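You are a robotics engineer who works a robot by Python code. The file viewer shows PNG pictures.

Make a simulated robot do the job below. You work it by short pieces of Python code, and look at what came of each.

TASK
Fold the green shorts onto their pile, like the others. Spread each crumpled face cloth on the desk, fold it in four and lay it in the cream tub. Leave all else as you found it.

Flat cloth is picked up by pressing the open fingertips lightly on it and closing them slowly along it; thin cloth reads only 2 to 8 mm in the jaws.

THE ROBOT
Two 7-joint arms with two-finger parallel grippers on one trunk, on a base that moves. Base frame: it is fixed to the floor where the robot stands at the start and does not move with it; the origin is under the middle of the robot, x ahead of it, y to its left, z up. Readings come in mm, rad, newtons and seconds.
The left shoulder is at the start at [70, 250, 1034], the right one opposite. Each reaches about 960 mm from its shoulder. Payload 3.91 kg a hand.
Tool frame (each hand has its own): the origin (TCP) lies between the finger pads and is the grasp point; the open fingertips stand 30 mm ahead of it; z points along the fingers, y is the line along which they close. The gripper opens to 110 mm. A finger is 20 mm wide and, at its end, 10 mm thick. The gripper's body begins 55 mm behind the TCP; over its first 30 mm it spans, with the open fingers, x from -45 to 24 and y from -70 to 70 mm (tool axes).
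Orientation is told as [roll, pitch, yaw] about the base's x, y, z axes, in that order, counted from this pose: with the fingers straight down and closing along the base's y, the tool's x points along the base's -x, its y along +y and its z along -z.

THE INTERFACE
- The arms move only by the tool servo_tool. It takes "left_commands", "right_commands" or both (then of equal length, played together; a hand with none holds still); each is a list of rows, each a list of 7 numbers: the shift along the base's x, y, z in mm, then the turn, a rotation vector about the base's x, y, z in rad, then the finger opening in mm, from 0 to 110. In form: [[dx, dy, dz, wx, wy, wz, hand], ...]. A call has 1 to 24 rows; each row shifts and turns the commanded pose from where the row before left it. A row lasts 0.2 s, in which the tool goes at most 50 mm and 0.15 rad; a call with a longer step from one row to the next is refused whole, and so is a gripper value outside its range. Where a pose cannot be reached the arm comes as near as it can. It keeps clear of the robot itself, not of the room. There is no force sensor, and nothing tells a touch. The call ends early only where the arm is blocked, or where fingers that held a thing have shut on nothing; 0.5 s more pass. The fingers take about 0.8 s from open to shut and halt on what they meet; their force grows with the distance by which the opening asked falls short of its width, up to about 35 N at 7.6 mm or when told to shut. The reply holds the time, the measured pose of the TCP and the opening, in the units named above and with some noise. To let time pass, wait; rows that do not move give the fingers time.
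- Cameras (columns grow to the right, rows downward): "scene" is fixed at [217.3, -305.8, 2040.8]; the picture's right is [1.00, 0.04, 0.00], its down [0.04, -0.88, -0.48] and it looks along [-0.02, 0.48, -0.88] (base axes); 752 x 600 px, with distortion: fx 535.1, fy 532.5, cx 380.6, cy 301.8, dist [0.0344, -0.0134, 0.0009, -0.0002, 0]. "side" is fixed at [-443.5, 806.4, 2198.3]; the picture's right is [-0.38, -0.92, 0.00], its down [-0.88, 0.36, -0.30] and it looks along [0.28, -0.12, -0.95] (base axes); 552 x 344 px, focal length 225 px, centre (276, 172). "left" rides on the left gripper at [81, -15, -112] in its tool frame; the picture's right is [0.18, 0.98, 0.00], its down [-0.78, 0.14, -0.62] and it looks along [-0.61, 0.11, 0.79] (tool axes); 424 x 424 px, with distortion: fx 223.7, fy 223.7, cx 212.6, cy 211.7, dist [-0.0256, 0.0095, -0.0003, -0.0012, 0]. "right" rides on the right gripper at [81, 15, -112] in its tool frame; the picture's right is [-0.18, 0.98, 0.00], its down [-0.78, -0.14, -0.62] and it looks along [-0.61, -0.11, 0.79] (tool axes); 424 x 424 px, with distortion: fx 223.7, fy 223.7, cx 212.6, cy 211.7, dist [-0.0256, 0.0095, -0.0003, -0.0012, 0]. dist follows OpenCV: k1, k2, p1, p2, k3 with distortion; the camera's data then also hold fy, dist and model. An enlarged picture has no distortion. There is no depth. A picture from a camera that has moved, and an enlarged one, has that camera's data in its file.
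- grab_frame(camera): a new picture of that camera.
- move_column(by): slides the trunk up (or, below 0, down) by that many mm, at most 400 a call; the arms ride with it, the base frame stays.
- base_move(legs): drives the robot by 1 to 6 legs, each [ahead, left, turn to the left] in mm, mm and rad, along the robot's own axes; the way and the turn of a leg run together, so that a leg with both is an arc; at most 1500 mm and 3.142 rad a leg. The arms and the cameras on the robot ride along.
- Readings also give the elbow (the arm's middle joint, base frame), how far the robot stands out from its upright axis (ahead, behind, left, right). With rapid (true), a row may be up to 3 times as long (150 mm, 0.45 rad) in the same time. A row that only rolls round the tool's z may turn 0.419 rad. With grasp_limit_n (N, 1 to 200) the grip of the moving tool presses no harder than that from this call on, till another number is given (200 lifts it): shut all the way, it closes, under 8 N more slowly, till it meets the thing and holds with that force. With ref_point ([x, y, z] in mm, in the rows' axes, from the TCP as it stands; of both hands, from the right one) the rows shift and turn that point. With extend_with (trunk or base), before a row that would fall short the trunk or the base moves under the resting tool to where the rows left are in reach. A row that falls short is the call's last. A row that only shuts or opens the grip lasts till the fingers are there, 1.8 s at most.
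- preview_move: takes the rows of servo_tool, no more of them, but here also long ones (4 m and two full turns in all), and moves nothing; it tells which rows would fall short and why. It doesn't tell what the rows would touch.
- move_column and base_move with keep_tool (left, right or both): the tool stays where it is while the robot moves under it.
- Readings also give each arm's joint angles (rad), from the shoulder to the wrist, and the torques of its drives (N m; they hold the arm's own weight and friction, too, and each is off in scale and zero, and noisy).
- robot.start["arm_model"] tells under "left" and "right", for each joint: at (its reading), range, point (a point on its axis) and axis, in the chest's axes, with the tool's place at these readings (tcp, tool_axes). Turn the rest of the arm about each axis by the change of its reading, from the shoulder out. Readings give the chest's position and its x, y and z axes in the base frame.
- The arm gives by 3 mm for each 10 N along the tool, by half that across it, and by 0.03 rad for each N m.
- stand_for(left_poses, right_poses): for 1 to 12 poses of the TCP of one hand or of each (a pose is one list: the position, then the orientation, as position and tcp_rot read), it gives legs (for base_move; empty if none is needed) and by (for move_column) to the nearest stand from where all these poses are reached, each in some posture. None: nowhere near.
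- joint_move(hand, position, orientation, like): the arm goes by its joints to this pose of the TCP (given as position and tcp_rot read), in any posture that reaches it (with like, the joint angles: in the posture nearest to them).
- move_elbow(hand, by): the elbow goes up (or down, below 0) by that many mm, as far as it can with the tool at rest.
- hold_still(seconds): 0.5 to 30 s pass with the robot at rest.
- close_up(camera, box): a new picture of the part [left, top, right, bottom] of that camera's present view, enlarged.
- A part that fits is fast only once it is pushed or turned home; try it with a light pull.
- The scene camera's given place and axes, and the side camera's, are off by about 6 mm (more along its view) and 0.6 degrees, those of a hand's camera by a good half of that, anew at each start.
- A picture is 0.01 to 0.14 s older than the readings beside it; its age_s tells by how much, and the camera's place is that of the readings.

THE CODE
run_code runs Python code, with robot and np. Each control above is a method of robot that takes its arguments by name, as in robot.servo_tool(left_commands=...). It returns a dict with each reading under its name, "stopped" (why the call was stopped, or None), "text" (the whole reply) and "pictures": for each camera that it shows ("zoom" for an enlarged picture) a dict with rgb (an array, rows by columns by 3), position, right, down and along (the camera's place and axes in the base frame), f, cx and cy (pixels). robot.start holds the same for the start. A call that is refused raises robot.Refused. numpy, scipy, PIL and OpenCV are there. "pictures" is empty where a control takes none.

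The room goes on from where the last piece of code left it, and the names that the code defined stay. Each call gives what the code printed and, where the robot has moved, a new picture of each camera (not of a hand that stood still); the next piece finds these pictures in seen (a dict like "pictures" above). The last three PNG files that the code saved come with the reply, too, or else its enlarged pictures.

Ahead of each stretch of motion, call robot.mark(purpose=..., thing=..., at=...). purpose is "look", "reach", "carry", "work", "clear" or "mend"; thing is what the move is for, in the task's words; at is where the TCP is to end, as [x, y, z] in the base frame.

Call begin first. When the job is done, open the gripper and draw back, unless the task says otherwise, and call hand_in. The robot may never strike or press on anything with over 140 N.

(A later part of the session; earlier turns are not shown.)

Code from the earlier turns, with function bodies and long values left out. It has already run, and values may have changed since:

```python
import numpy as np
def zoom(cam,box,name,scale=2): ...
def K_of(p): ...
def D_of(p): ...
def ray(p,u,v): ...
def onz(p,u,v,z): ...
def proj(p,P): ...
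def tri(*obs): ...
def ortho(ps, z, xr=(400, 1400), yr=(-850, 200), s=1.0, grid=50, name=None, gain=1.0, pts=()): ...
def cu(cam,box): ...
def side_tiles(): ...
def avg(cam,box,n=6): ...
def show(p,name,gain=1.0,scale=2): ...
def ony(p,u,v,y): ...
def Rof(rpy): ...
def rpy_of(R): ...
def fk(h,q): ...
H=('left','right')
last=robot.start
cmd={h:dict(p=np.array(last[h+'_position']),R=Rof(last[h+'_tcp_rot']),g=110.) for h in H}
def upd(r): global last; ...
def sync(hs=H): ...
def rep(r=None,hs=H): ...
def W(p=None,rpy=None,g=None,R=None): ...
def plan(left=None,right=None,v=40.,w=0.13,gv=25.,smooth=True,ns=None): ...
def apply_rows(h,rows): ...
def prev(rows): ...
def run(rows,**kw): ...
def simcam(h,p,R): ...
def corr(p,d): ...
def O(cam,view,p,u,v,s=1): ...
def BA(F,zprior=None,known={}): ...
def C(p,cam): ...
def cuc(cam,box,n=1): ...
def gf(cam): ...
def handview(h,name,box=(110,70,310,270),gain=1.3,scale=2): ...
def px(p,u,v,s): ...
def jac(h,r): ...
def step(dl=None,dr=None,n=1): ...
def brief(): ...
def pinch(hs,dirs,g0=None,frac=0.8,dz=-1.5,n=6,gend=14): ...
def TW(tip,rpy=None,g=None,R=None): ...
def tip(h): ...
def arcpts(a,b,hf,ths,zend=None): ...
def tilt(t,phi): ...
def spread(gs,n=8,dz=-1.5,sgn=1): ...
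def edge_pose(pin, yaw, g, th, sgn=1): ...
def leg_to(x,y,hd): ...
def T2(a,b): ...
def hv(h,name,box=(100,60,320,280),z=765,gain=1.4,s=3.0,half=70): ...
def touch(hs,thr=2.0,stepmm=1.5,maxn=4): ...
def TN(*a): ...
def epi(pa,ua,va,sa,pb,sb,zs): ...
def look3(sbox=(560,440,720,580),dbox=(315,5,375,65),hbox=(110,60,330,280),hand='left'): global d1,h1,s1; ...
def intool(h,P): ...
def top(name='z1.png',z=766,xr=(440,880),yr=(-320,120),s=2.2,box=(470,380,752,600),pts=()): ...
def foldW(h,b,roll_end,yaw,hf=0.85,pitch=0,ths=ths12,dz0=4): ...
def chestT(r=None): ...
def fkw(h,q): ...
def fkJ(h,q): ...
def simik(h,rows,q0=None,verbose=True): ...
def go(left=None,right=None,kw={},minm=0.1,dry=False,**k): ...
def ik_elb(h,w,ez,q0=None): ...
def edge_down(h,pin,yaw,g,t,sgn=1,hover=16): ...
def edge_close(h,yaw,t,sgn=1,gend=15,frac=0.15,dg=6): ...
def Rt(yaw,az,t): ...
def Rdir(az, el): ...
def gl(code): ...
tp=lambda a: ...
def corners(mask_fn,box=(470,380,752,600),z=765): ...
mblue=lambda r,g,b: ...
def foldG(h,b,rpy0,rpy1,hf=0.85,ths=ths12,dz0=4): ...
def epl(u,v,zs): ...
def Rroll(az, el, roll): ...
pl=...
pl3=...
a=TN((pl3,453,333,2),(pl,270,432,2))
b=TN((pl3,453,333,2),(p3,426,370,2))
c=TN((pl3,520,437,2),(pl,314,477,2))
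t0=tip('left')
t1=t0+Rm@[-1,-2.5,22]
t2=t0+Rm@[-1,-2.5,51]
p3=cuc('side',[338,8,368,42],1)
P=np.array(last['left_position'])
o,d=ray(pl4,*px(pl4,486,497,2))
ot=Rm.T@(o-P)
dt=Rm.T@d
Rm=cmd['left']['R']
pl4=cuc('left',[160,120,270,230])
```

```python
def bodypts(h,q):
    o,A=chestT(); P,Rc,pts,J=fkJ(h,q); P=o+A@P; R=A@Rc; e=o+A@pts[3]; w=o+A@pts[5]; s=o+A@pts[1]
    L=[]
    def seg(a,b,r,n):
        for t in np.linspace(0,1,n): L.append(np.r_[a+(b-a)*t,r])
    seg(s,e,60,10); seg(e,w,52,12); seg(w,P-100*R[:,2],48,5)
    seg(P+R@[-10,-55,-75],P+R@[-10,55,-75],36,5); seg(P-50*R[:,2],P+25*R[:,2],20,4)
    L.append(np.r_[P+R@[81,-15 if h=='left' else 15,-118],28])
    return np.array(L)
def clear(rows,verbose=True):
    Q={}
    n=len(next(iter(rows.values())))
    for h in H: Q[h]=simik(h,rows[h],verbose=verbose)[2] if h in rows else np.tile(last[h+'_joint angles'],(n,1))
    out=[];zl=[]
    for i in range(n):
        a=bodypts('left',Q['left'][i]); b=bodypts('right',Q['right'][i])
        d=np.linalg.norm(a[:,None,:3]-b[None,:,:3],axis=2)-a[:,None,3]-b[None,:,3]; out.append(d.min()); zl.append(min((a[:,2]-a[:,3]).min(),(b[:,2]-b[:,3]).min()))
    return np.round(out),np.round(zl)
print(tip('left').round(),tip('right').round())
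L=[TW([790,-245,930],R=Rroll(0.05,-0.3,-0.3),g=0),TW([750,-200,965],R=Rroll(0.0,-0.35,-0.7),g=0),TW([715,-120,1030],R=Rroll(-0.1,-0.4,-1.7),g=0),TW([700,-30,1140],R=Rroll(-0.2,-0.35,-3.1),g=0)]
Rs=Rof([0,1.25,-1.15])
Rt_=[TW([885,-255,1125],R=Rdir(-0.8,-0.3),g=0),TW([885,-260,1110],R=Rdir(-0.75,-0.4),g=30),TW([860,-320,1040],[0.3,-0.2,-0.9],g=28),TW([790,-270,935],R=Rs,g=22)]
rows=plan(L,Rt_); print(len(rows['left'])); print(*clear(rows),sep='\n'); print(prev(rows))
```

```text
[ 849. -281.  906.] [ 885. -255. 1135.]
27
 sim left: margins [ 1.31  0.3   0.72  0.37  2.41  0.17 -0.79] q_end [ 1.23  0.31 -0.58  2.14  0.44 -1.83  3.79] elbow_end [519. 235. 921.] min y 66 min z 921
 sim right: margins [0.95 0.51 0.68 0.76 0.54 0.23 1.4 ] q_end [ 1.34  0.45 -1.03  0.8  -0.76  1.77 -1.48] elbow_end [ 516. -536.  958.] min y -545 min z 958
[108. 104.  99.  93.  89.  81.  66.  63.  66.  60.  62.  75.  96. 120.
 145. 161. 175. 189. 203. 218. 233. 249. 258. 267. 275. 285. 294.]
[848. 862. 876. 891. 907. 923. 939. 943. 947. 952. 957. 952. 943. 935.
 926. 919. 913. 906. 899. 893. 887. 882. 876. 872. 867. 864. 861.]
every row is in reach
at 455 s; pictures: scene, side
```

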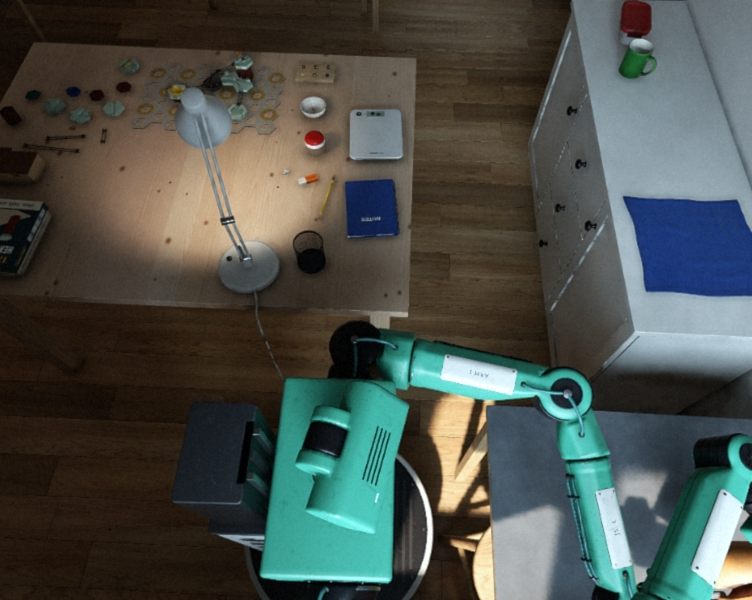

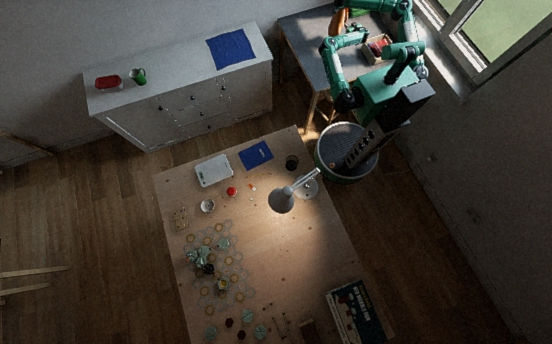

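```python
for ap,yw,pt in [([660,-30,1135],-0.25,-0.35),([690,-30,1130],-0.25,-0.3),([690,-30,1130],-0.4,-0.2)]:
    L=[TW([805,-215,935],R=Rroll(0.0,-0.4,0.4),g=0),TW([770,-140,985],R=Rroll(-0.05,-0.6,0.8),g=0),TW([735,-85,1050],R=Rroll(-0.1,-0.9,0.5),g=0),TW(ap,[0,pt,yw],g=0)]
    Rs=Rof([0,1.15,-1.25])
    Rt_=[TW([885,-255,1125],R=Rdir(-0.8,-0.3),g=0),TW([880,-260,1105],R=Rdir(-0.75,-0.4),g=0),TW([880,-290,1085],R=Rdir(-0.7,-0.7),g=32),TW([ap[0]+60,-235,945],R=Rs,g=22)]
    rows=plan(L,Rt_); print(len(rows['left']),[round(float(np.linalg.norm(tp(a)-tp(b)))) for a,b in zip(L,Rt_)]); print(*clear(rows),sep='\n'); print(prev(rows))
```

```text
28 [210, 202, 254, 286]
 sim left: margins [0.73 0.31 0.65 0.71 0.97 0.44 1.28] q_end [ 2.24  0.54 -1.64  1.66  1.9  -1.57  0.88] elbow_end [ 429.  311. 1250.] min y 67 min z 1075
 sim right: margins [0.94 0.51 0.68 0.95 0.54 0.25 1.38] q_end [ 1.24  0.64 -1.    1.33 -0.83  1.47 -1.21] elbow_end [ 473. -603.  937.] min y -603 min z 937
[104.  92.  70.  50.  31.  12.   0.  -1.  14.  31.  46.  55.  64.  74.
  84.  94. 106. 118. 130. 144. 158. 172. 187. 202. 217. 233. 249. 252.]
[846. 858. 873. 891. 911. 934. 953. 968. 973. 973. 973. 973. 973. 973.
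 973. 973. 973. 973. 973. 973. 973. 973. 973. 969. 951. 927. 903. 877.]
every row is in reach
28 [210, 202, 254, 283]
 sim left: margins [0.76 0.31 0.65 0.71 0.96 0.41 1.28] q_end [ 2.2   0.49 -1.65  1.54  1.9  -1.6   0.8 ] elbow_end [ 444.  294. 1245.] min y 67 min z 1075
 sim right: margins [0.94 0.51 0.68 0.91 0.54 0.25 1.38] q_end [ 1.27  0.57 -0.99  1.19 -0.85  1.53 -1.25] elbow_end [ 489. -580.  943.] min y -580 min z 943
[104.  92.  70.  50.  31.  12.   0.  -1.  14.  32.  47.  55.  63.  70.
  79.  89.  99. 111. 123. 136. 150. 164. 179. 195. 211. 227. 244. 248.]
[846. 858. 873. 891. 911. 934. 953. 968. 973. 973. 973. 973. 973. 973.
 973. 973. 973. 973. 973. 973. 973. 973. 973. 969. 957. 933. 908. 883.]
every row is in reach
28 [210, 202, 254, 283]
 sim left: margins [0.78 0.31 0.65 0.71 0.88 0.34 1.28] q_end [ 2.18  0.46 -1.64  1.45  1.98 -1.66  0.61] elbow_end [ 452.  283. 1242.] min y 67 min z 1075
 sim right: margins [0.94 0.51 0.68 0.91 0.54 0.25 1.38] q_end [ 1.27  0.57 -0.99  1.19 -0.85  1.53 -1.25] elbow_end [ 489. -580.  943.] min y -580 min z 943
[104.  92.  70.  50.  31.  12.   0.  -1.  14.  32.  47.  55.  63.  70.
  79.  89.  99. 111. 123. 136. 150. 164. 180. 195. 211. 228. 245. 248.]
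[846. 858. 873. 891. 911. 934. 953. 968. 973. 973. 973. 973. 973. 973.
 973. 973. 973. 973. 973. 973. 973. 973. 973. 969. 957. 933. 908. 883.]
every row is in reach
at 455 s; pictures: scene, side
```

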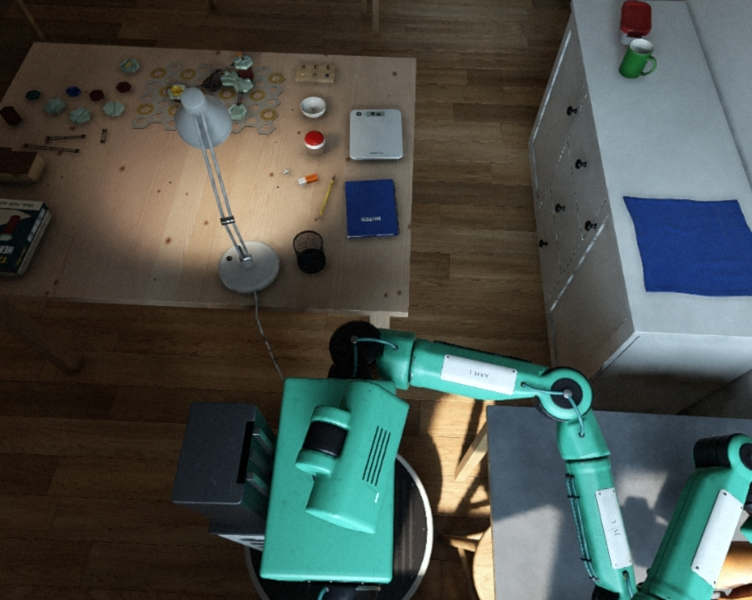

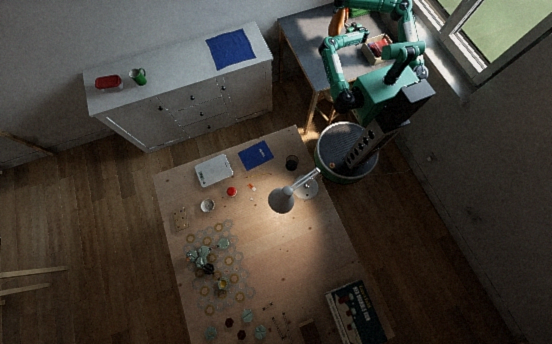

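```python
ap=[680,-30,1130]
for mid,Rs,zs in [((0.4,-0.5),Rof([0,1.0,-1.3]),945),((0.2,-0.6),Rof([0,0.9,-1.4]),950),((0.0,-0.6),Rof([0,0.9,-1.4]),950)]:
    L=[TW([815,-225,915],R=Rroll(0.0,-0.3,0.3),g=0),TW([775,-145,965],R=Rroll(-0.05,-0.5,0.8),g=0),TW([740,-85,1035],R=Rroll(-0.1,-0.85,0.5),g=0),TW(ap,[0,-0.3,-0.25],g=0)]
    Rt_=[TW([885,-270,1130],R=Rdir(-0.4,-0.4),g=0),TW([865,-275,1105],R=Rdir(*mid),g=0),TW([850,-310,1080],R=Rroll(mid[0],-0.9,0.5),g=32),TW([ap[0]+55,-235,zs],R=Rs,g=22)]
    rows=plan(L,Rt_); print(len(rows['left']),[round(float(np.linalg.norm(tp(a)-tp(b)))) for a,b in zip(L,Rt_)]); print(*clear(rows),sep='\n'); print(prev(rows))
```

```text
31 [231, 211, 254, 282]
 sim left: margins [0.72 0.3  0.56 0.67 0.92 0.44 1.24] q_end [ 2.24  0.5  -1.7   1.57  1.94 -1.57  0.81] elbow_end [ 434.  297. 1256.] min y 64 min z 1070
 sim right: margins [0.92 0.58 0.71 0.89 0.55 0.32 0.6 ] q_end [ 1.63  0.7  -1.59  1.33 -0.57  1.28 -1.34] elbow_end [ 476. -618. 1053.] min y -626 min z 1053
[114.  98.  86.  80.  77.  75.  74.  80.  91. 107. 120. 124. 126. 131.
 136. 137. 139. 142. 145. 150. 155. 161. 168. 176. 184. 192. 201. 209.
 218. 226. 234.]
[838. 841. 846. 853. 862. 873. 885. 900. 915. 932. 947. 959. 973. 973.
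 973. 973. 973. 973. 973. 973. 973. 973. 973. 973. 973. 973. 973. 963.
 952. 940. 928.]
every row is in reach
28 [231, 211, 254, 278]
 sim left: margins [0.72 0.29 0.56 0.67 0.92 0.44 1.24] q_end [ 2.24  0.5  -1.7   1.57  1.94 -1.57  0.81] elbow_end [ 434.  297. 1256.] min y 62 min z 1069
 sim right: margins [0.92 0.58 0.71 0.93 0.55 0.32 0.78] q_end [ 1.6   0.72 -1.48  1.41 -0.77  1.24 -1.14] elbow_end [ 470. -626. 1045.] min y -626 min z 1045
[115.  99.  87.  80.  78.  75.  77.  88. 109. 107. 105. 107. 109. 109.
 112. 116. 121. 127. 134. 142. 151. 160. 169. 179. 188. 197. 206. 215.]
[837. 841. 846. 853. 865. 883. 903. 926. 947. 961. 973. 973. 973. 973.
 973. 973. 973. 973. 973. 973. 973. 973. 973. 973. 968. 957. 945. 933.]
every row is in reach
27 [231, 211, 254, 278]
 sim left: margins [0.72 0.29 0.56 0.67 0.92 0.44 1.24] q_end [ 2.24  0.5  -1.7   1.57  1.94 -1.57  0.81] elbow_end [ 434.  297. 1256.] min y 62 min z 1069
 sim right: margins [0.92 0.58 0.71 0.94 0.55 0.32 1.  ] q_end [ 1.54  0.71 -1.38  1.41 -0.84  1.28 -1.1 ] elbow_end [ 472. -624. 1027.] min y -624 min z 1027
[115.  99.  86.  80.  76.  73.  68.  71.  81.  83.  82.  82.  85.  86.
  91.  98. 106. 115. 125. 135. 146. 158. 170. 181. 193. 204. 215.]
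[837. 841. 846. 853. 865. 883. 903. 926. 947. 961. 973. 973. 973. 973.
 973. 973. 973. 973. 973. 973. 973. 973. 973. 971. 959. 946. 933.]
every row is in reach
at 455 s; pictures: scene, side
```

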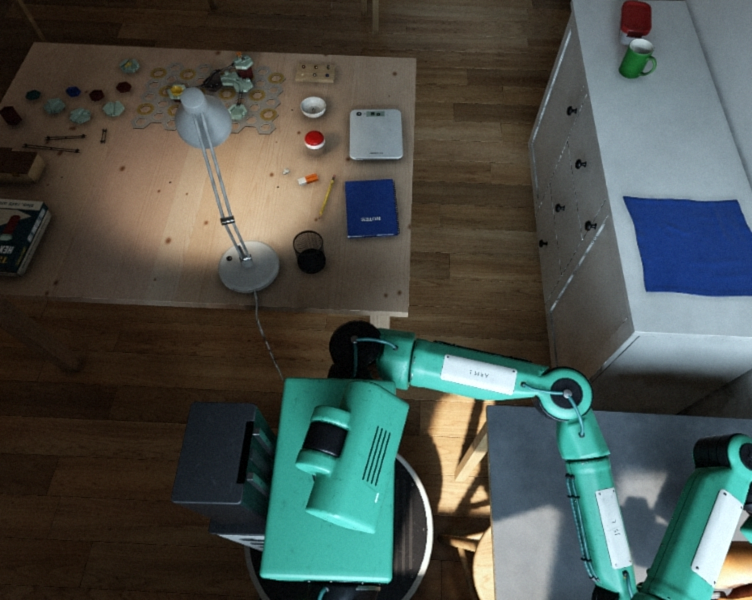

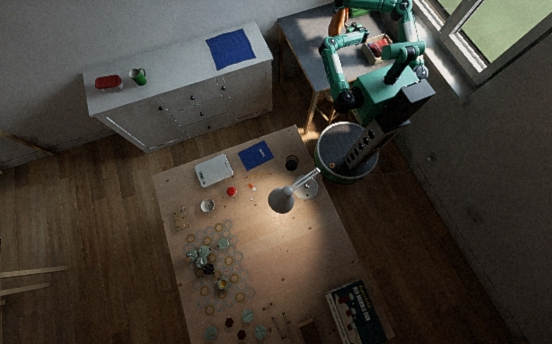

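```python
robot.mark(purpose='work',thing='orange face cloth',at=[750,-144,980])
L=[TW([808,-228,915],R=Rroll(0.0,-0.3,0.3),g=0),TW([775,-145,965],R=Rroll(-0.05,-0.5,0.8),g=0)]
Rt_=[TW([885,-270,1118],R=Rdir(-0.4,-0.4),g=0),TW([865,-275,1098],R=Rdir(0.2,-0.6),g=0)]
ok=go(L,Rt_)
print(last['left_finger_gap'],last['right_finger_gap'],last['left_elbow'],last['right_elbow'])
p1=cuc('scene',[580,460,752,600],1); show(p1,'s.png',1.3,1.3)
p2=cuc('side',[320,0,390,60],1); show(p2,'d.png',1.3,1.5)
```

```text
3.2 3.6 [502.9, 203.0, 1203.8] [457.0, -601.1, 1171.9]
at 459 s; pictures: scene, right, left, side, s.png, d.png
```

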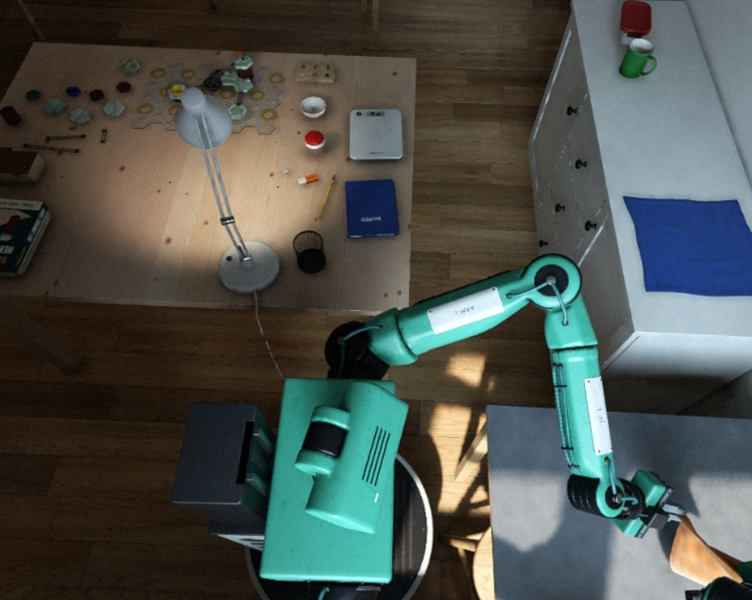

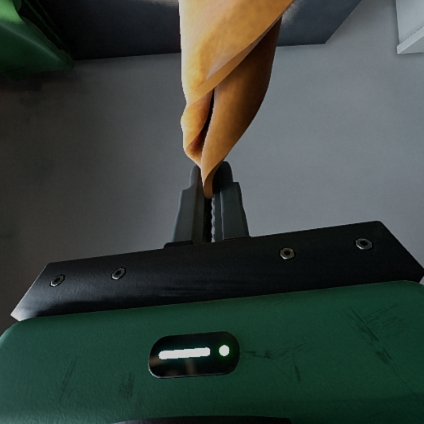

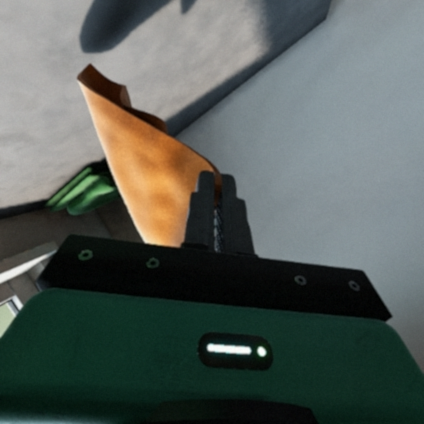

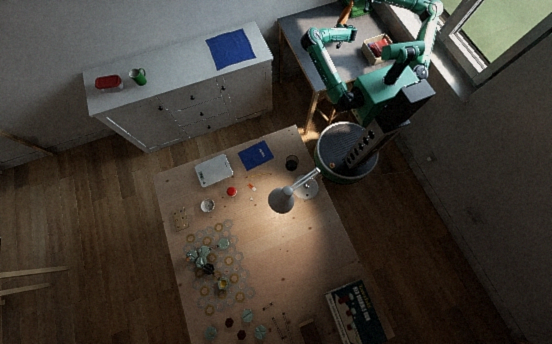

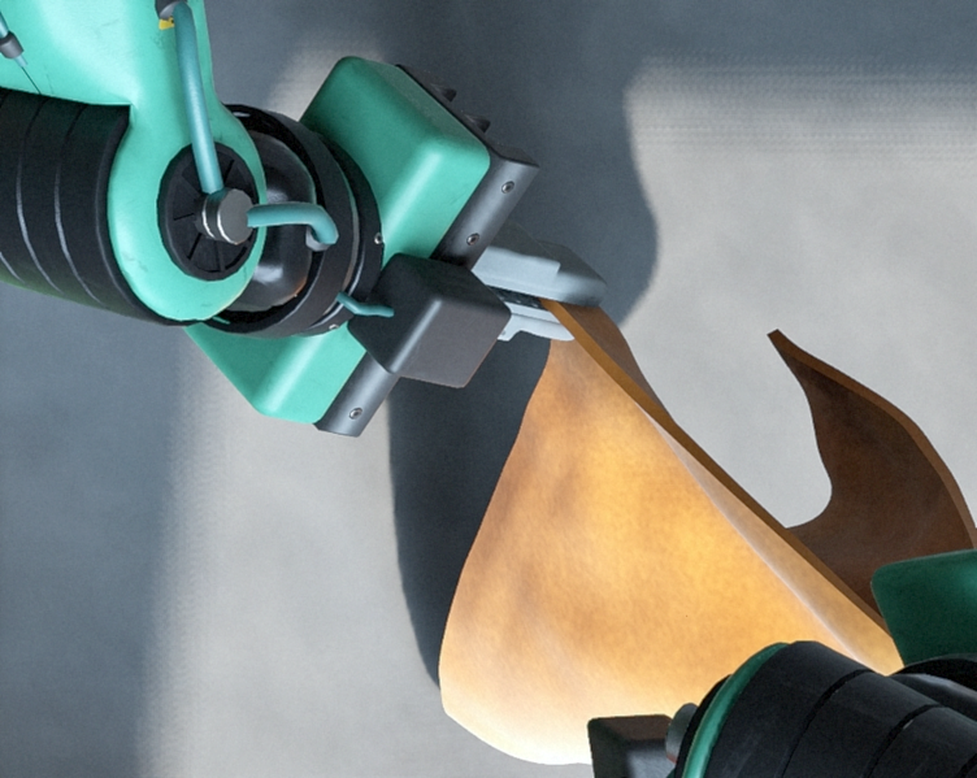

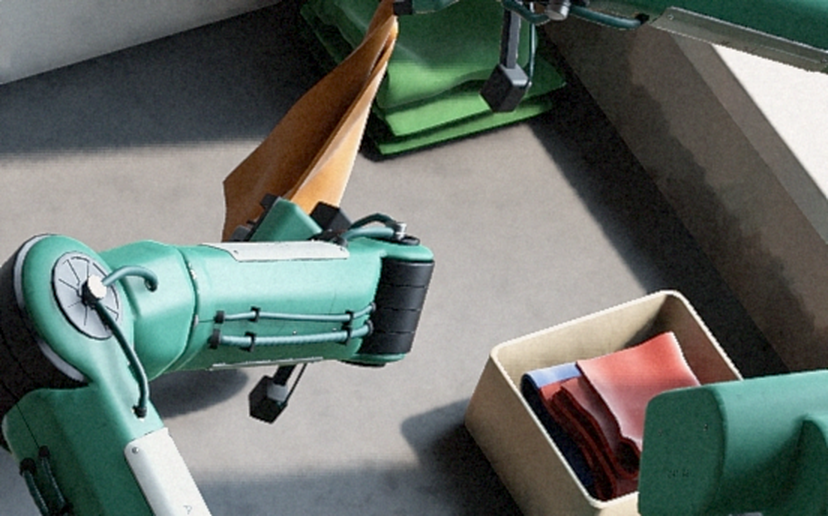

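```python
robot.mark(purpose='reach',thing='orange face cloth',at=[738,-258,968])
ap=[680,-30,1130]
L=[TW([770,-140,972],R=Rroll(-0.05,-0.55,0.78),g=0),TW([740,-85,1035],R=Rroll(-0.1,-0.85,0.5),g=0),TW(ap,[0,-0.3,-0.25],g=0)]
Rt_=[TW([862,-275,1092],R=Rroll(0.2,-0.65,0.1),g=32),TW([850,-310,1075],R=Rroll(0.2,-0.9,0.5),g=32),TW([ap[0]+55,-235,950],[0,0.9,-1.4],g=22)]
rows=plan(L,Rt_,gv=16); print(*clear(rows),sep='\n')
ok=go(L,Rt_,gv=16)
if ok is not False:
    robot.hold_still(seconds=2.0)
    print(last['left_finger_gap'],last['right_finger_gap'],last['left_elbow'],last['right_elbow'])
    p1=cuc('scene',[560,380,752,540],1); show(p1,'s.png',1.3,1.3)
    p2=cuc('side',[300,0,380,70],1); show(p2,'d.png',1.3,1.5)
    pr=cuc('right',[80,0,340,260]); show(pr,'r.png',1.3,2)
```

```text
sim left: margins [0.72 0.65 0.58 0.69 0.92 0.44 2.  ] q_end [ 2.24  0.5  -1.69  1.57  1.94 -1.57  0.81] elbow_end [ 434.  297. 1255.] min y 205 min z 1204
 sim right: margins [0.97 1.01 0.87 0.93 0.93 0.57 0.82] q_end [ 1.6   0.72 -1.48  1.41 -0.77  1.24 -1.14] elbow_end [ 470. -626. 1045.] min y -626 min z 1045
[101.  98.  91.  94. 103. 108. 111. 116. 121. 128. 135. 143. 152. 161.
 171. 180. 190. 199. 207. 215.]
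[949. 955. 965. 973. 973. 973. 973. 973. 973. 973. 973. 973. 973. 973.
 973. 973. 969. 957. 945. 933.]
3.2 23.6 [434.1, 299.0, 1253.1] [468.1, -627.0, 1047.9]
at 469 s; pictures: scene, right, left, side, s.png, d.png, r.png
```

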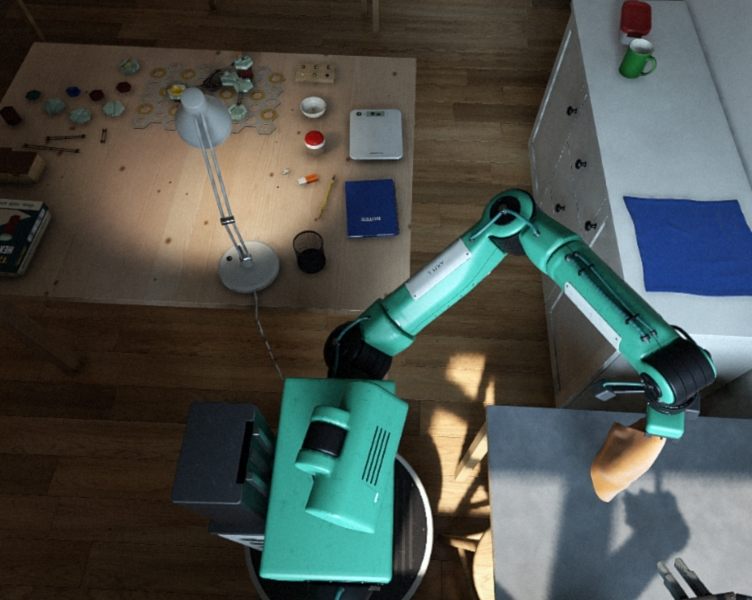

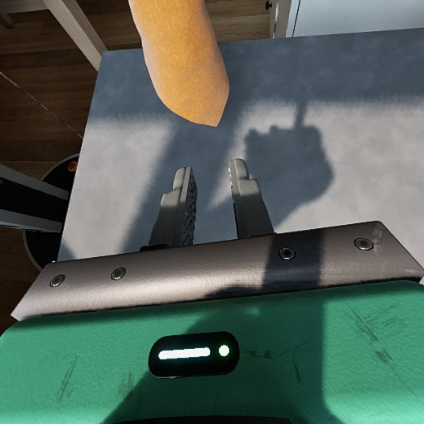

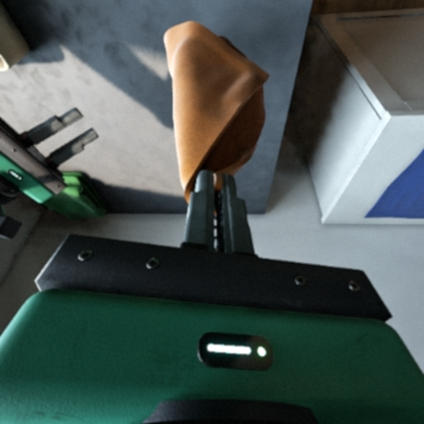

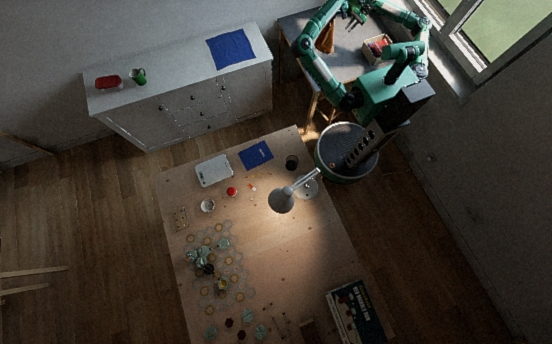

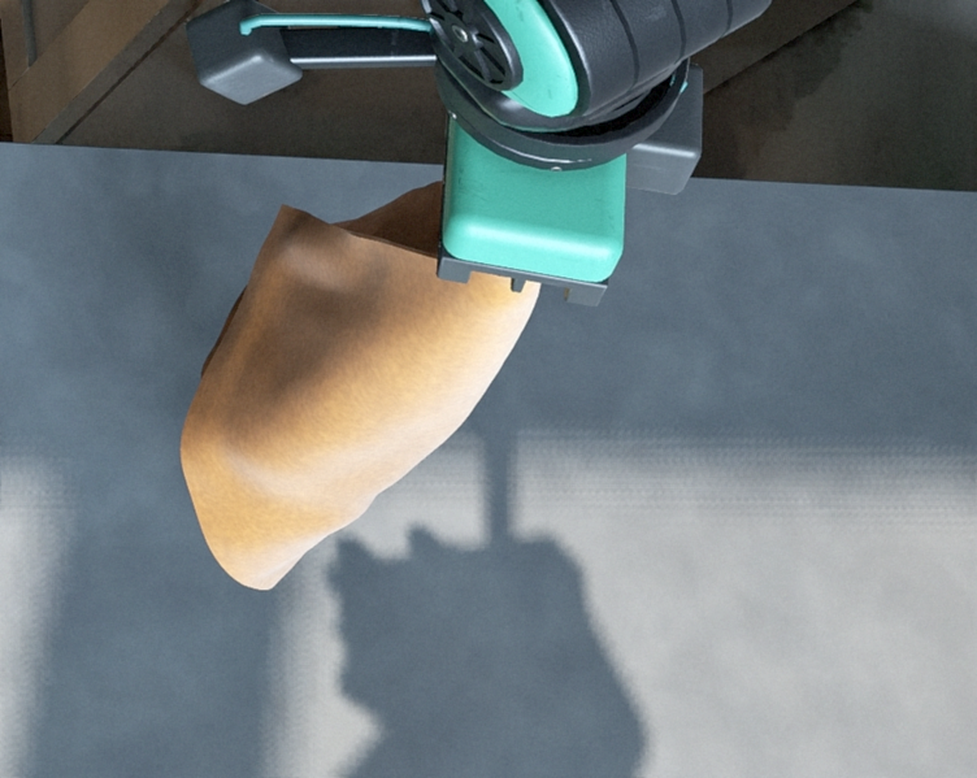

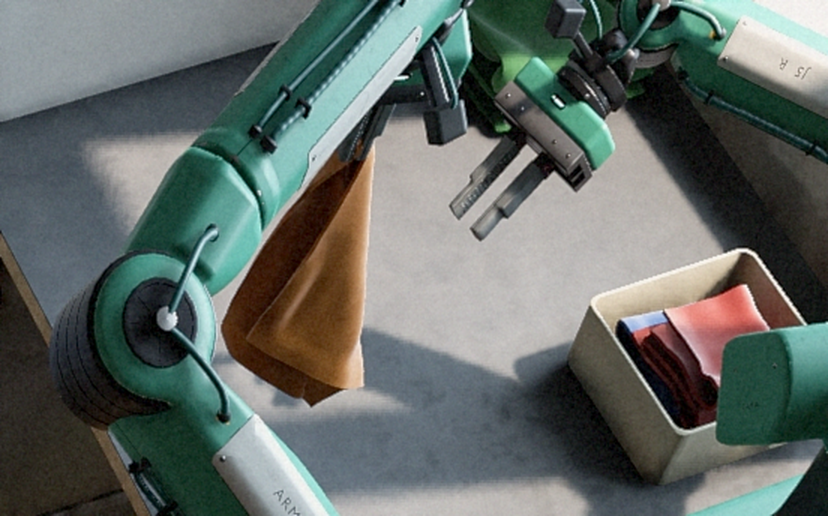

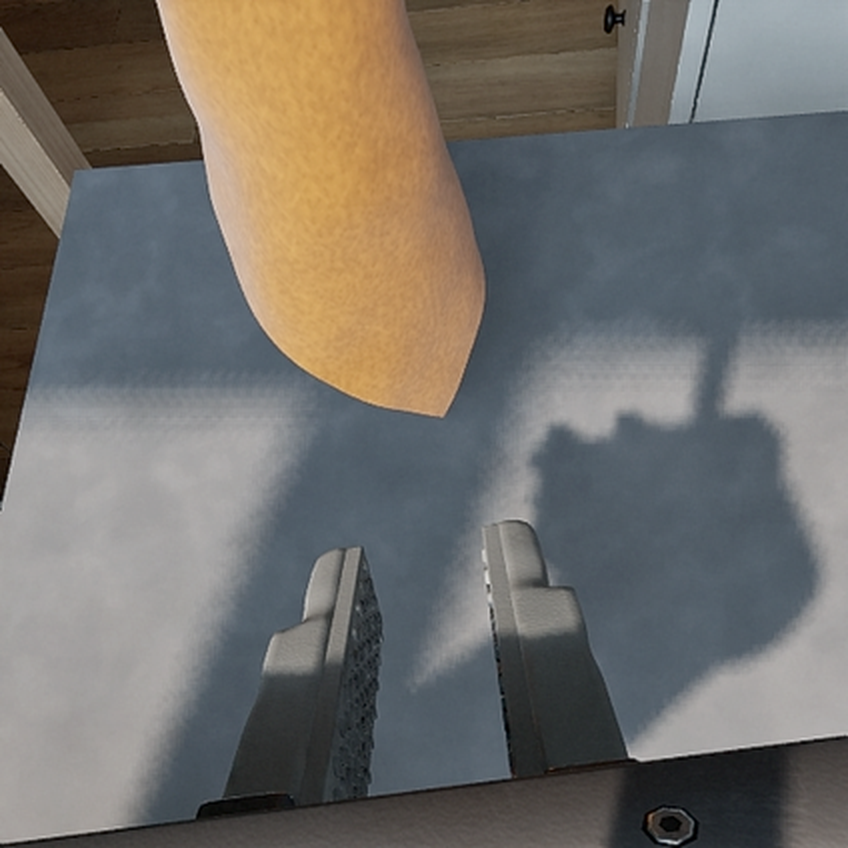

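```python
pl=cuc('left',[130,0,320,210]); show(pl,'l.png',1.3,2)
p3=cuc('side',[315,12,345,62],2); show(p3,'d.png',1.5,2)
print(TN((p1,282,205,1.3),(p2,246,340,1.5)))
print('bottom',TN((pr,444,417,2),(p2,311,406,1.5)))
p4=cuc('scene',[580,405,680,505],2); show(p4,'s.png',1.3,1.3)
```

```text
(array([683.6,  31.9, 945.4]), [3.2, 3.2])
bottom (array([712.8, -87.4, 795.1]), [2.9, 2.9])
at 469 s; pictures: l.png, d.png, s.png
```

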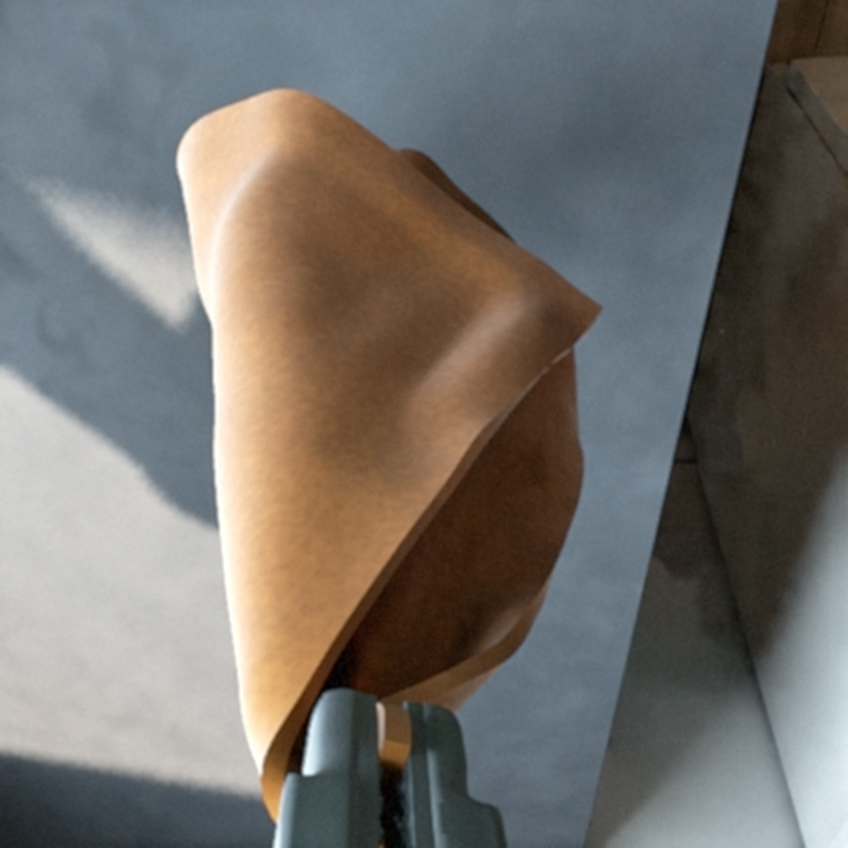

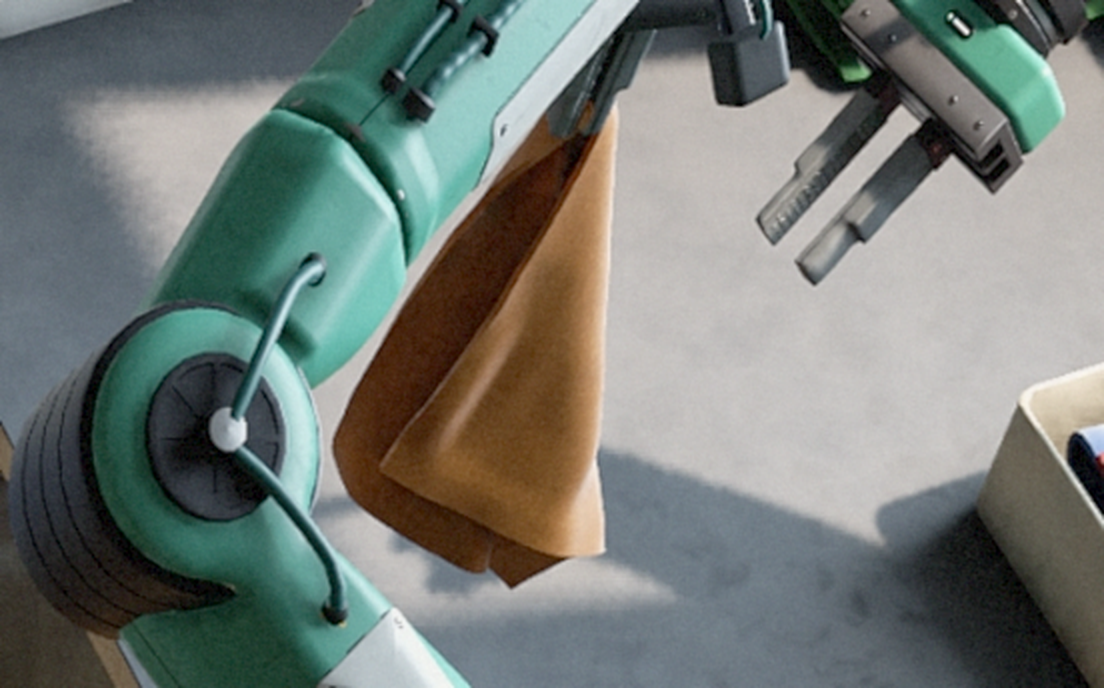

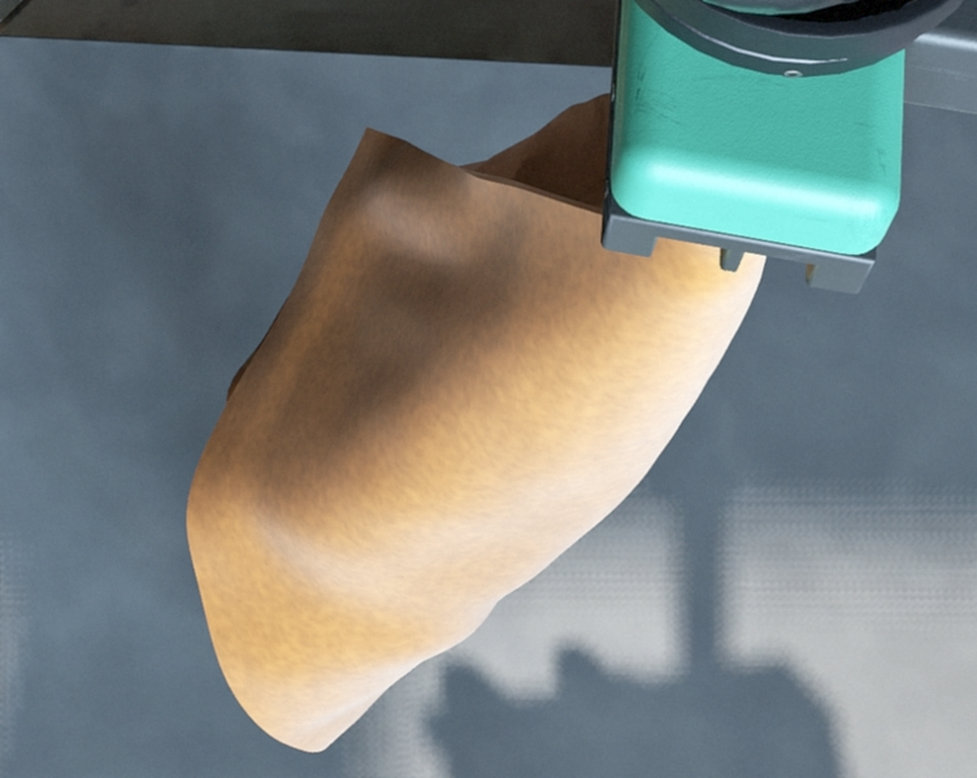

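```python
def match(pa,uv,sa,pb,poly,sb):
    poly=np.array(poly,float); best=None
    for i in range(len(poly)-1):
        for t in np.linspace(0,1,40):
            q=poly[i]*(1-t)+poly[i+1]*t
            X,e=TN((pa,*uv,sa),(pb,*q,sb))
            if best is None or e[0]<best[1]: best=(X,e[0],q)
    return best[0].round(),best[1],best[2].round()
print('corner',TN((pl,602,308,2),(p3,380,468,2)),TN((pl,602,308,2),(p4,368,129,1.3)))
low=[(380,468),(420,495),(470,522),(520,547),(560,556),(603,553)]
for uv in [(560,275),(515,240),(450,195),(395,150),(285,90)]: print('low',uv,match(pl,uv,2,p3,low,2))
up=[(380,468),(415,415),(470,335),(530,240),(590,140)]
for uv in [(560,357),(500,420),(440,505),(370,605)]: print('up',uv,match(pl,uv,2,p3,up,2))
far=[(560,150),(470,225),(400,320),(335,440),(345,495),(420,545),(480,573)]
for uv in [(510,660),(565,545),(582,470),(574,360),(470,195),(405,150)]: print('far',uv,match(pl,uv,2,p3,far,2))
```

```text
corner (array([685.9,  29.9, 945.6]), [1.2, 1.2]) (array([679.7,  27.5, 956.8]), [0.1, 0.1])
low (560, 275) (array([679.,  17., 937.]), 0.1, array([408., 487.]))
low (515, 240) (array([672.,   3., 928.]), 0.0, array([434., 503.]))
low (450, 195) (array([663., -17., 916.]), 0.0, array([471., 523.]))
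low (395, 150) (array([653., -34., 908.]), 0.1, array([505., 539.]))
low (285, 90) (array([639., -67., 898.]), 0.1, array([569., 555.]))
up (560, 357) (array([693.,  17., 957.]), 0.0, array([402., 434.]))
up (500, 420) (array([693.,  -3., 992.]), 0.0, array([450., 364.]))
up (440, 505) (array([ 684.,  -19., 1045.]), 0.0, array([510., 272.]))
up (370, 605) (array([ 681.,  -34., 1086.]), 0.1, array([559., 191.]))
far (510, 660) (array([ 654.,   -7., 1134.]), 0.1, array([558., 152.]))
far (565, 545) (array([ 702.,   13., 1037.]), 0.1, array([431., 279.]))
far (582, 470) (array([720.,  25., 974.]), 0.1, array([372., 372.]))
far (574, 360) (array([720.,  28., 904.]), 0.0, array([344., 488.]))
far (470, 195) (array([672., -10., 889.]), 0.2, array([442., 555.]))
far (405, 150) (array([662., -31., 878.]), 0.8, array([480., 573.]))
at 469 s; pictures: none, as the robot has not moved
```

```python
def Rab(az,el): return Rroll(az,el,np.pi)   # camera above
for ap,rp in [([820,-200,1120],[-0.15,0.15,1.45]),([820,-200,1120],[-0.1,0.05,1.45]),([800,-220,1120],[-0.2,0.2,1.45])]:
    L=[TW([750,-110,1125],[-0.1,-0.1,0.6],g=0),TW(ap,rp,g=0)]
    Rt_=[TW([680,-255,975],R=Rab(0.8,-0.8),g=24),TW([ap[0]-170,ap[1]+5,995],R=Rab(-0.15,-0.55),g=24)]
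    rows=plan(L,Rt_); print(len(rows['left'])); print(*clear(rows),sep='\n'); print(prev(rows))
```

```text
16
 sim left: margins [0.74 0.19 0.73 0.36 0.71 0.33 0.92] q_end [ 2.07 -0.21 -1.84  0.39  2.16 -1.68  2.08] elbow_end [ 495.   22. 1212.] min y 22 min z 1212
 sim right: margins [0.86 0.82 0.67 0.25 0.66 0.4  1.03] q_end [ 2.1   0.42 -1.85  2.21 -2.17  1.61  1.97] elbow_end [ 480. -521. 1218.] min y -688 min z 1054
[196. 179. 165. 155. 148. 145. 144. 129. 123. 121. 126. 137. 144. 137.
 135. 104.]
[937. 941. 944. 948. 951. 954. 956. 959. 961. 964. 967. 969. 972. 973.
 973. 973.]
every row is in reach
16
 sim left: margins [0.74 0.06 0.69 0.13 0.74 0.19 1.02] q_end [ 2.04 -0.34 -1.88  0.16  2.12 -1.82  1.98] elbow_end [ 492.   28. 1221.] min y -6 min z 1206
 sim right: margins [0.86 0.82 0.67 0.25 0.66 0.4  1.03] q_end [ 2.1   0.42 -1.85  2.21 -2.17  1.61  1.97] elbow_end [ 480. -521. 1218.] min y -688 min z 1054
[196. 179. 165. 155. 148. 145. 144. 129. 121. 118. 122. 134. 142. 137.
 104.  53.]
[937. 941. 944. 948. 951. 954. 956. 959. 961. 964. 967. 969. 972. 973.
 973. 973.]
left hand would fall short: row 16 (row 16: the arm is stretched; short by 10.0 mm and 0.07 rad; the last pose is in reach with the trunk moved by 50.0 mm; with extend_with the robot looks for a place from which the rows are in reach)
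16
 sim left: margins [0.74 0.3  0.75 0.64 0.69 0.34 0.76] q_end [ 2.11 -0.1  -1.81  0.67  2.17 -1.53  2.24] elbow_end [ 494.   64. 1232.] min y 64 min z 1232
 sim right: margins [0.84 0.87 0.67 0.2  0.66 0.38 1.01] q_end [ 2.12  0.47 -1.85  2.29 -2.16  1.63  1.99] elbow_end [ 470. -540. 1220.] min y -687 min z 1054
[196. 180. 167. 157. 150. 146. 145. 129. 123. 122. 127. 137. 143. 135.
 132. 135.]
[937. 941. 944. 948. 951. 954. 956. 959. 961. 964. 967. 969. 972. 973.
 973. 973.]
every row is in reach
at 469 s; pictures: scene, side
```

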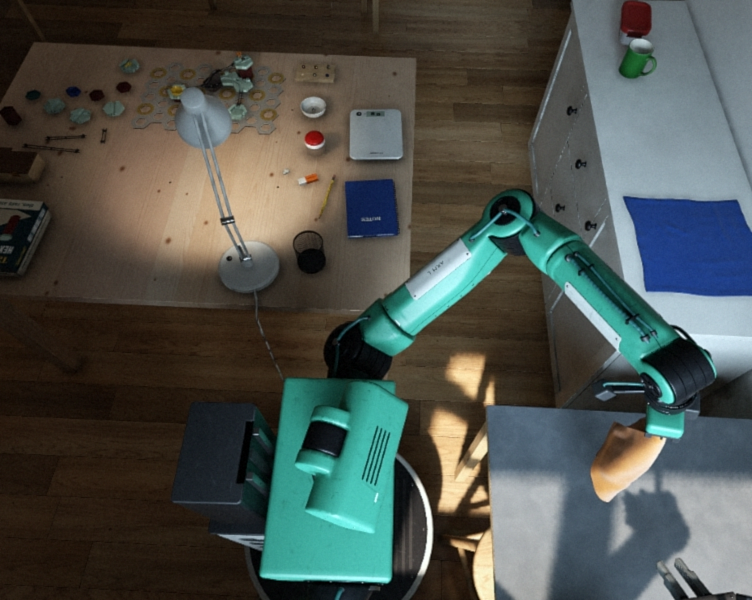

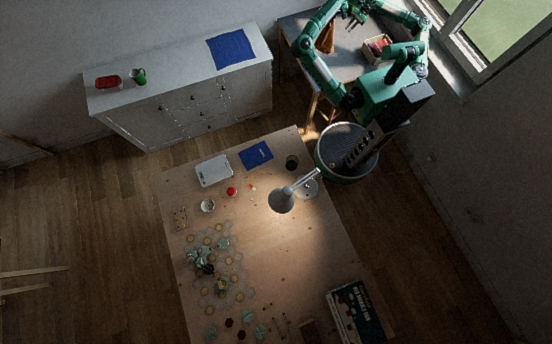

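```python
L=[TW([735,-100,1125],[-0.1,-0.1,0.68],g=0),TW([785,-185,1120],[-0.2,0.12,1.6],g=0)]
Rt_=[TW([670,-255,975],R=Rab(0.85,-0.8),g=24),TW([635,-200,990],R=Rab(-0.05,-0.55),g=24)]
rows=plan(L,Rt_,w=0.12); c=clear(rows); print(*c,sep='\n')
if c[0].min()>60:
    robot.mark(purpose='reach',thing='orange face cloth',at=[609,-199,1006])
    ok=go(L,Rt_,w=0.12)
    if ok is not False:
        robot.hold_still(seconds=2.0)
        print(last['left_finger_gap'],last['right_finger_gap'],last['left_elbow'],last['right_elbow'])
        p1=cuc('scene',[600,480,752,600],1); show(p1,'s.png',1.3,1.3)
        p2=cuc('side',[320,0,380,60],1); show(p2,'d.png',1.3,1.5)
        pr=cuc('right',[100,0,320,220]); show(pr,'r.png',1.3,2)
```

```text
sim left: margins [0.74 0.38 0.69 0.81 0.71 0.35 0.57] q_end [ 2.17 -0.03 -1.88  0.84  2.15 -1.53  2.43] elbow_end [ 484.   94. 1255.] min y 94 min z 1255
 sim right: margins [0.87 0.89 0.69 0.19 0.63 0.44 1.09] q_end [ 2.08  0.49 -1.83  2.29 -2.22  1.56  1.91] elbow_end [ 475. -546. 1206.] min y -692 min z 1054
[197. 181. 169. 160. 154. 152. 147. 132. 126. 124. 126. 134. 137. 126.
 118. 117.]
[937. 941. 945. 949. 952. 955. 957. 959. 961. 963. 965. 967. 969. 971.
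 972. 973.]
3.2 23.6 [481.9, 99.1, 1257.0] [476.9, -547.9, 1200.0]
at 476 s; pictures: scene, right, left, side, s.png, d.png, r.png
```

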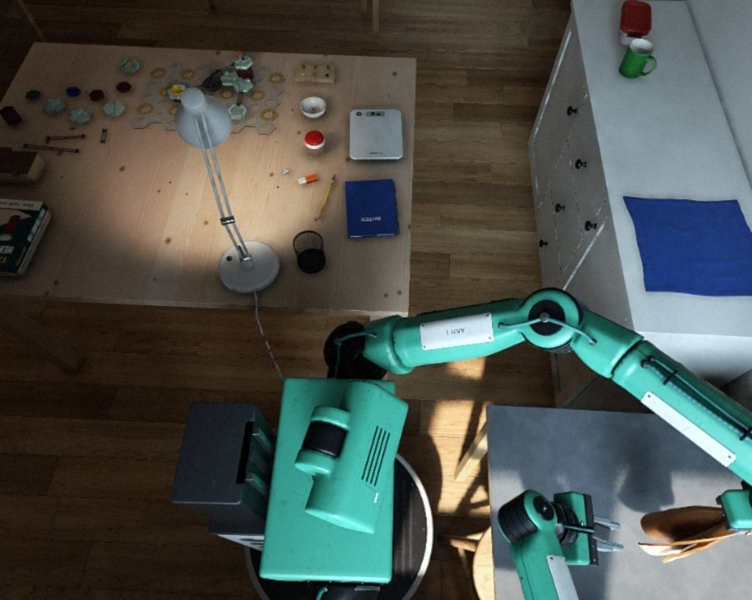

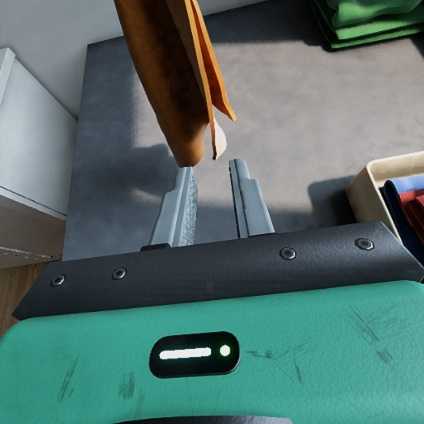

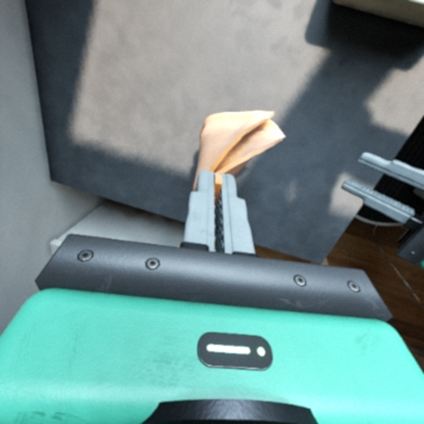

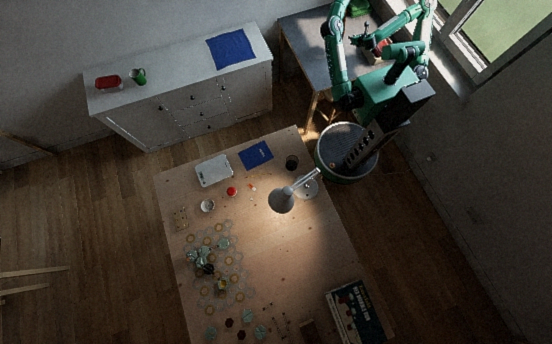

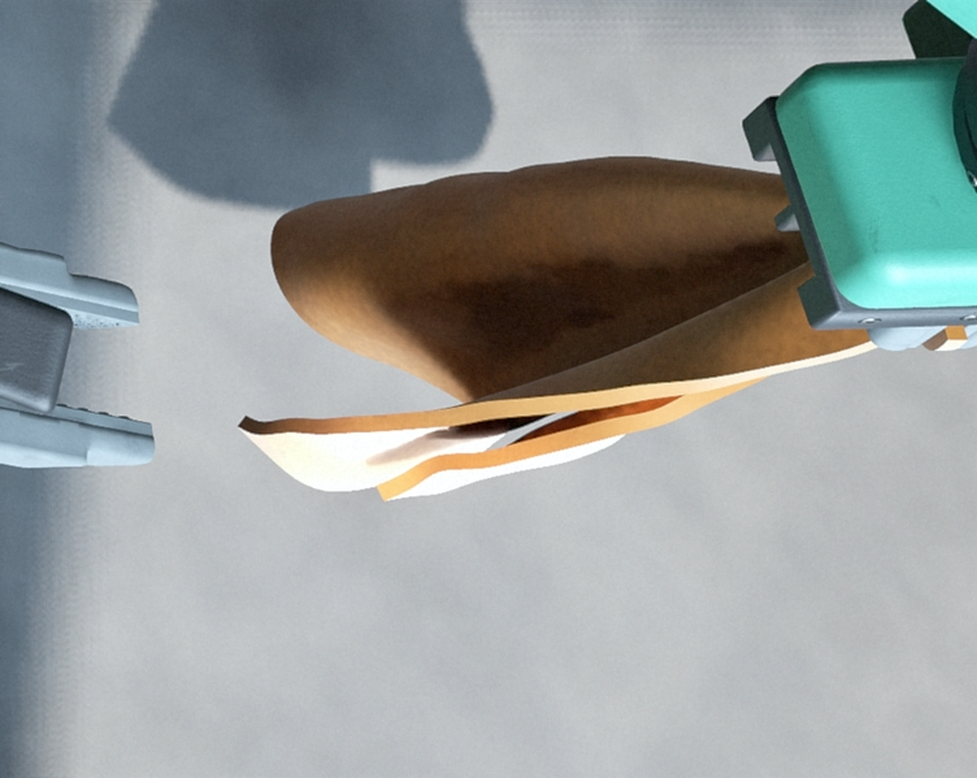

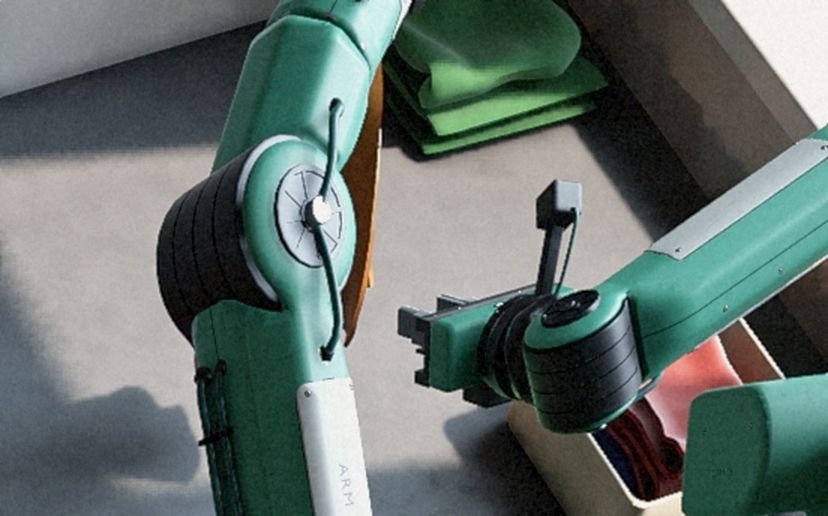

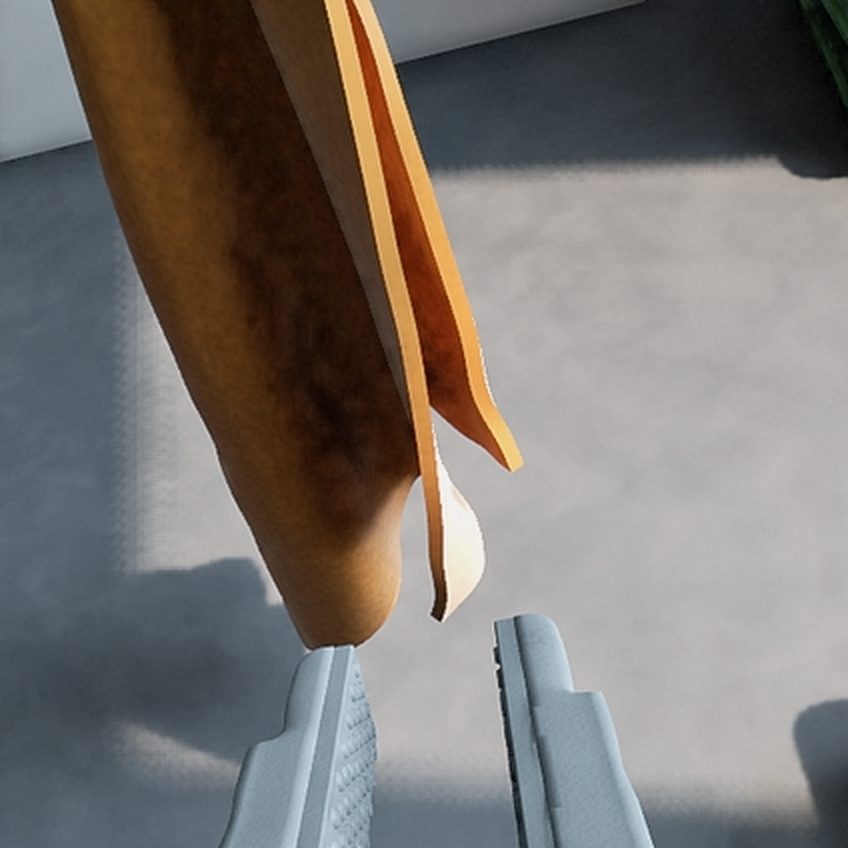

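```python
pl=cuc('left',[180,95,300,215]); show(pl,'l.png',0.8,2)
pr2=cuc('right',[90,0,270,90]); show(pr2,'r.png',1.3,2)
p4=cuc('scene',[680,490,752,562],2); show(p4,'s.png',1.1,1.3)
print('A',TN((p1,243,424,1.3),(pr,438,620,2)))
print('B',TN((p1,386,497,1.3),(pr,516,468,2)))
print(tip('left').round(), cmd['left']['R'].round(2))
```

```text
A (array([ 699.8, -198.9,  915.9]), [0.8, 0.8])
B (array([ 718. , -223.8,  953.5]), [5.4, 5.4])
[ 785. -185. 1120.] [[ 0.03 -0.98  0.2 ]
 [-0.99 -0.05 -0.11]
 [ 0.12 -0.2  -0.97]]
at 476 s; pictures: l.png, r.png, s.png
```

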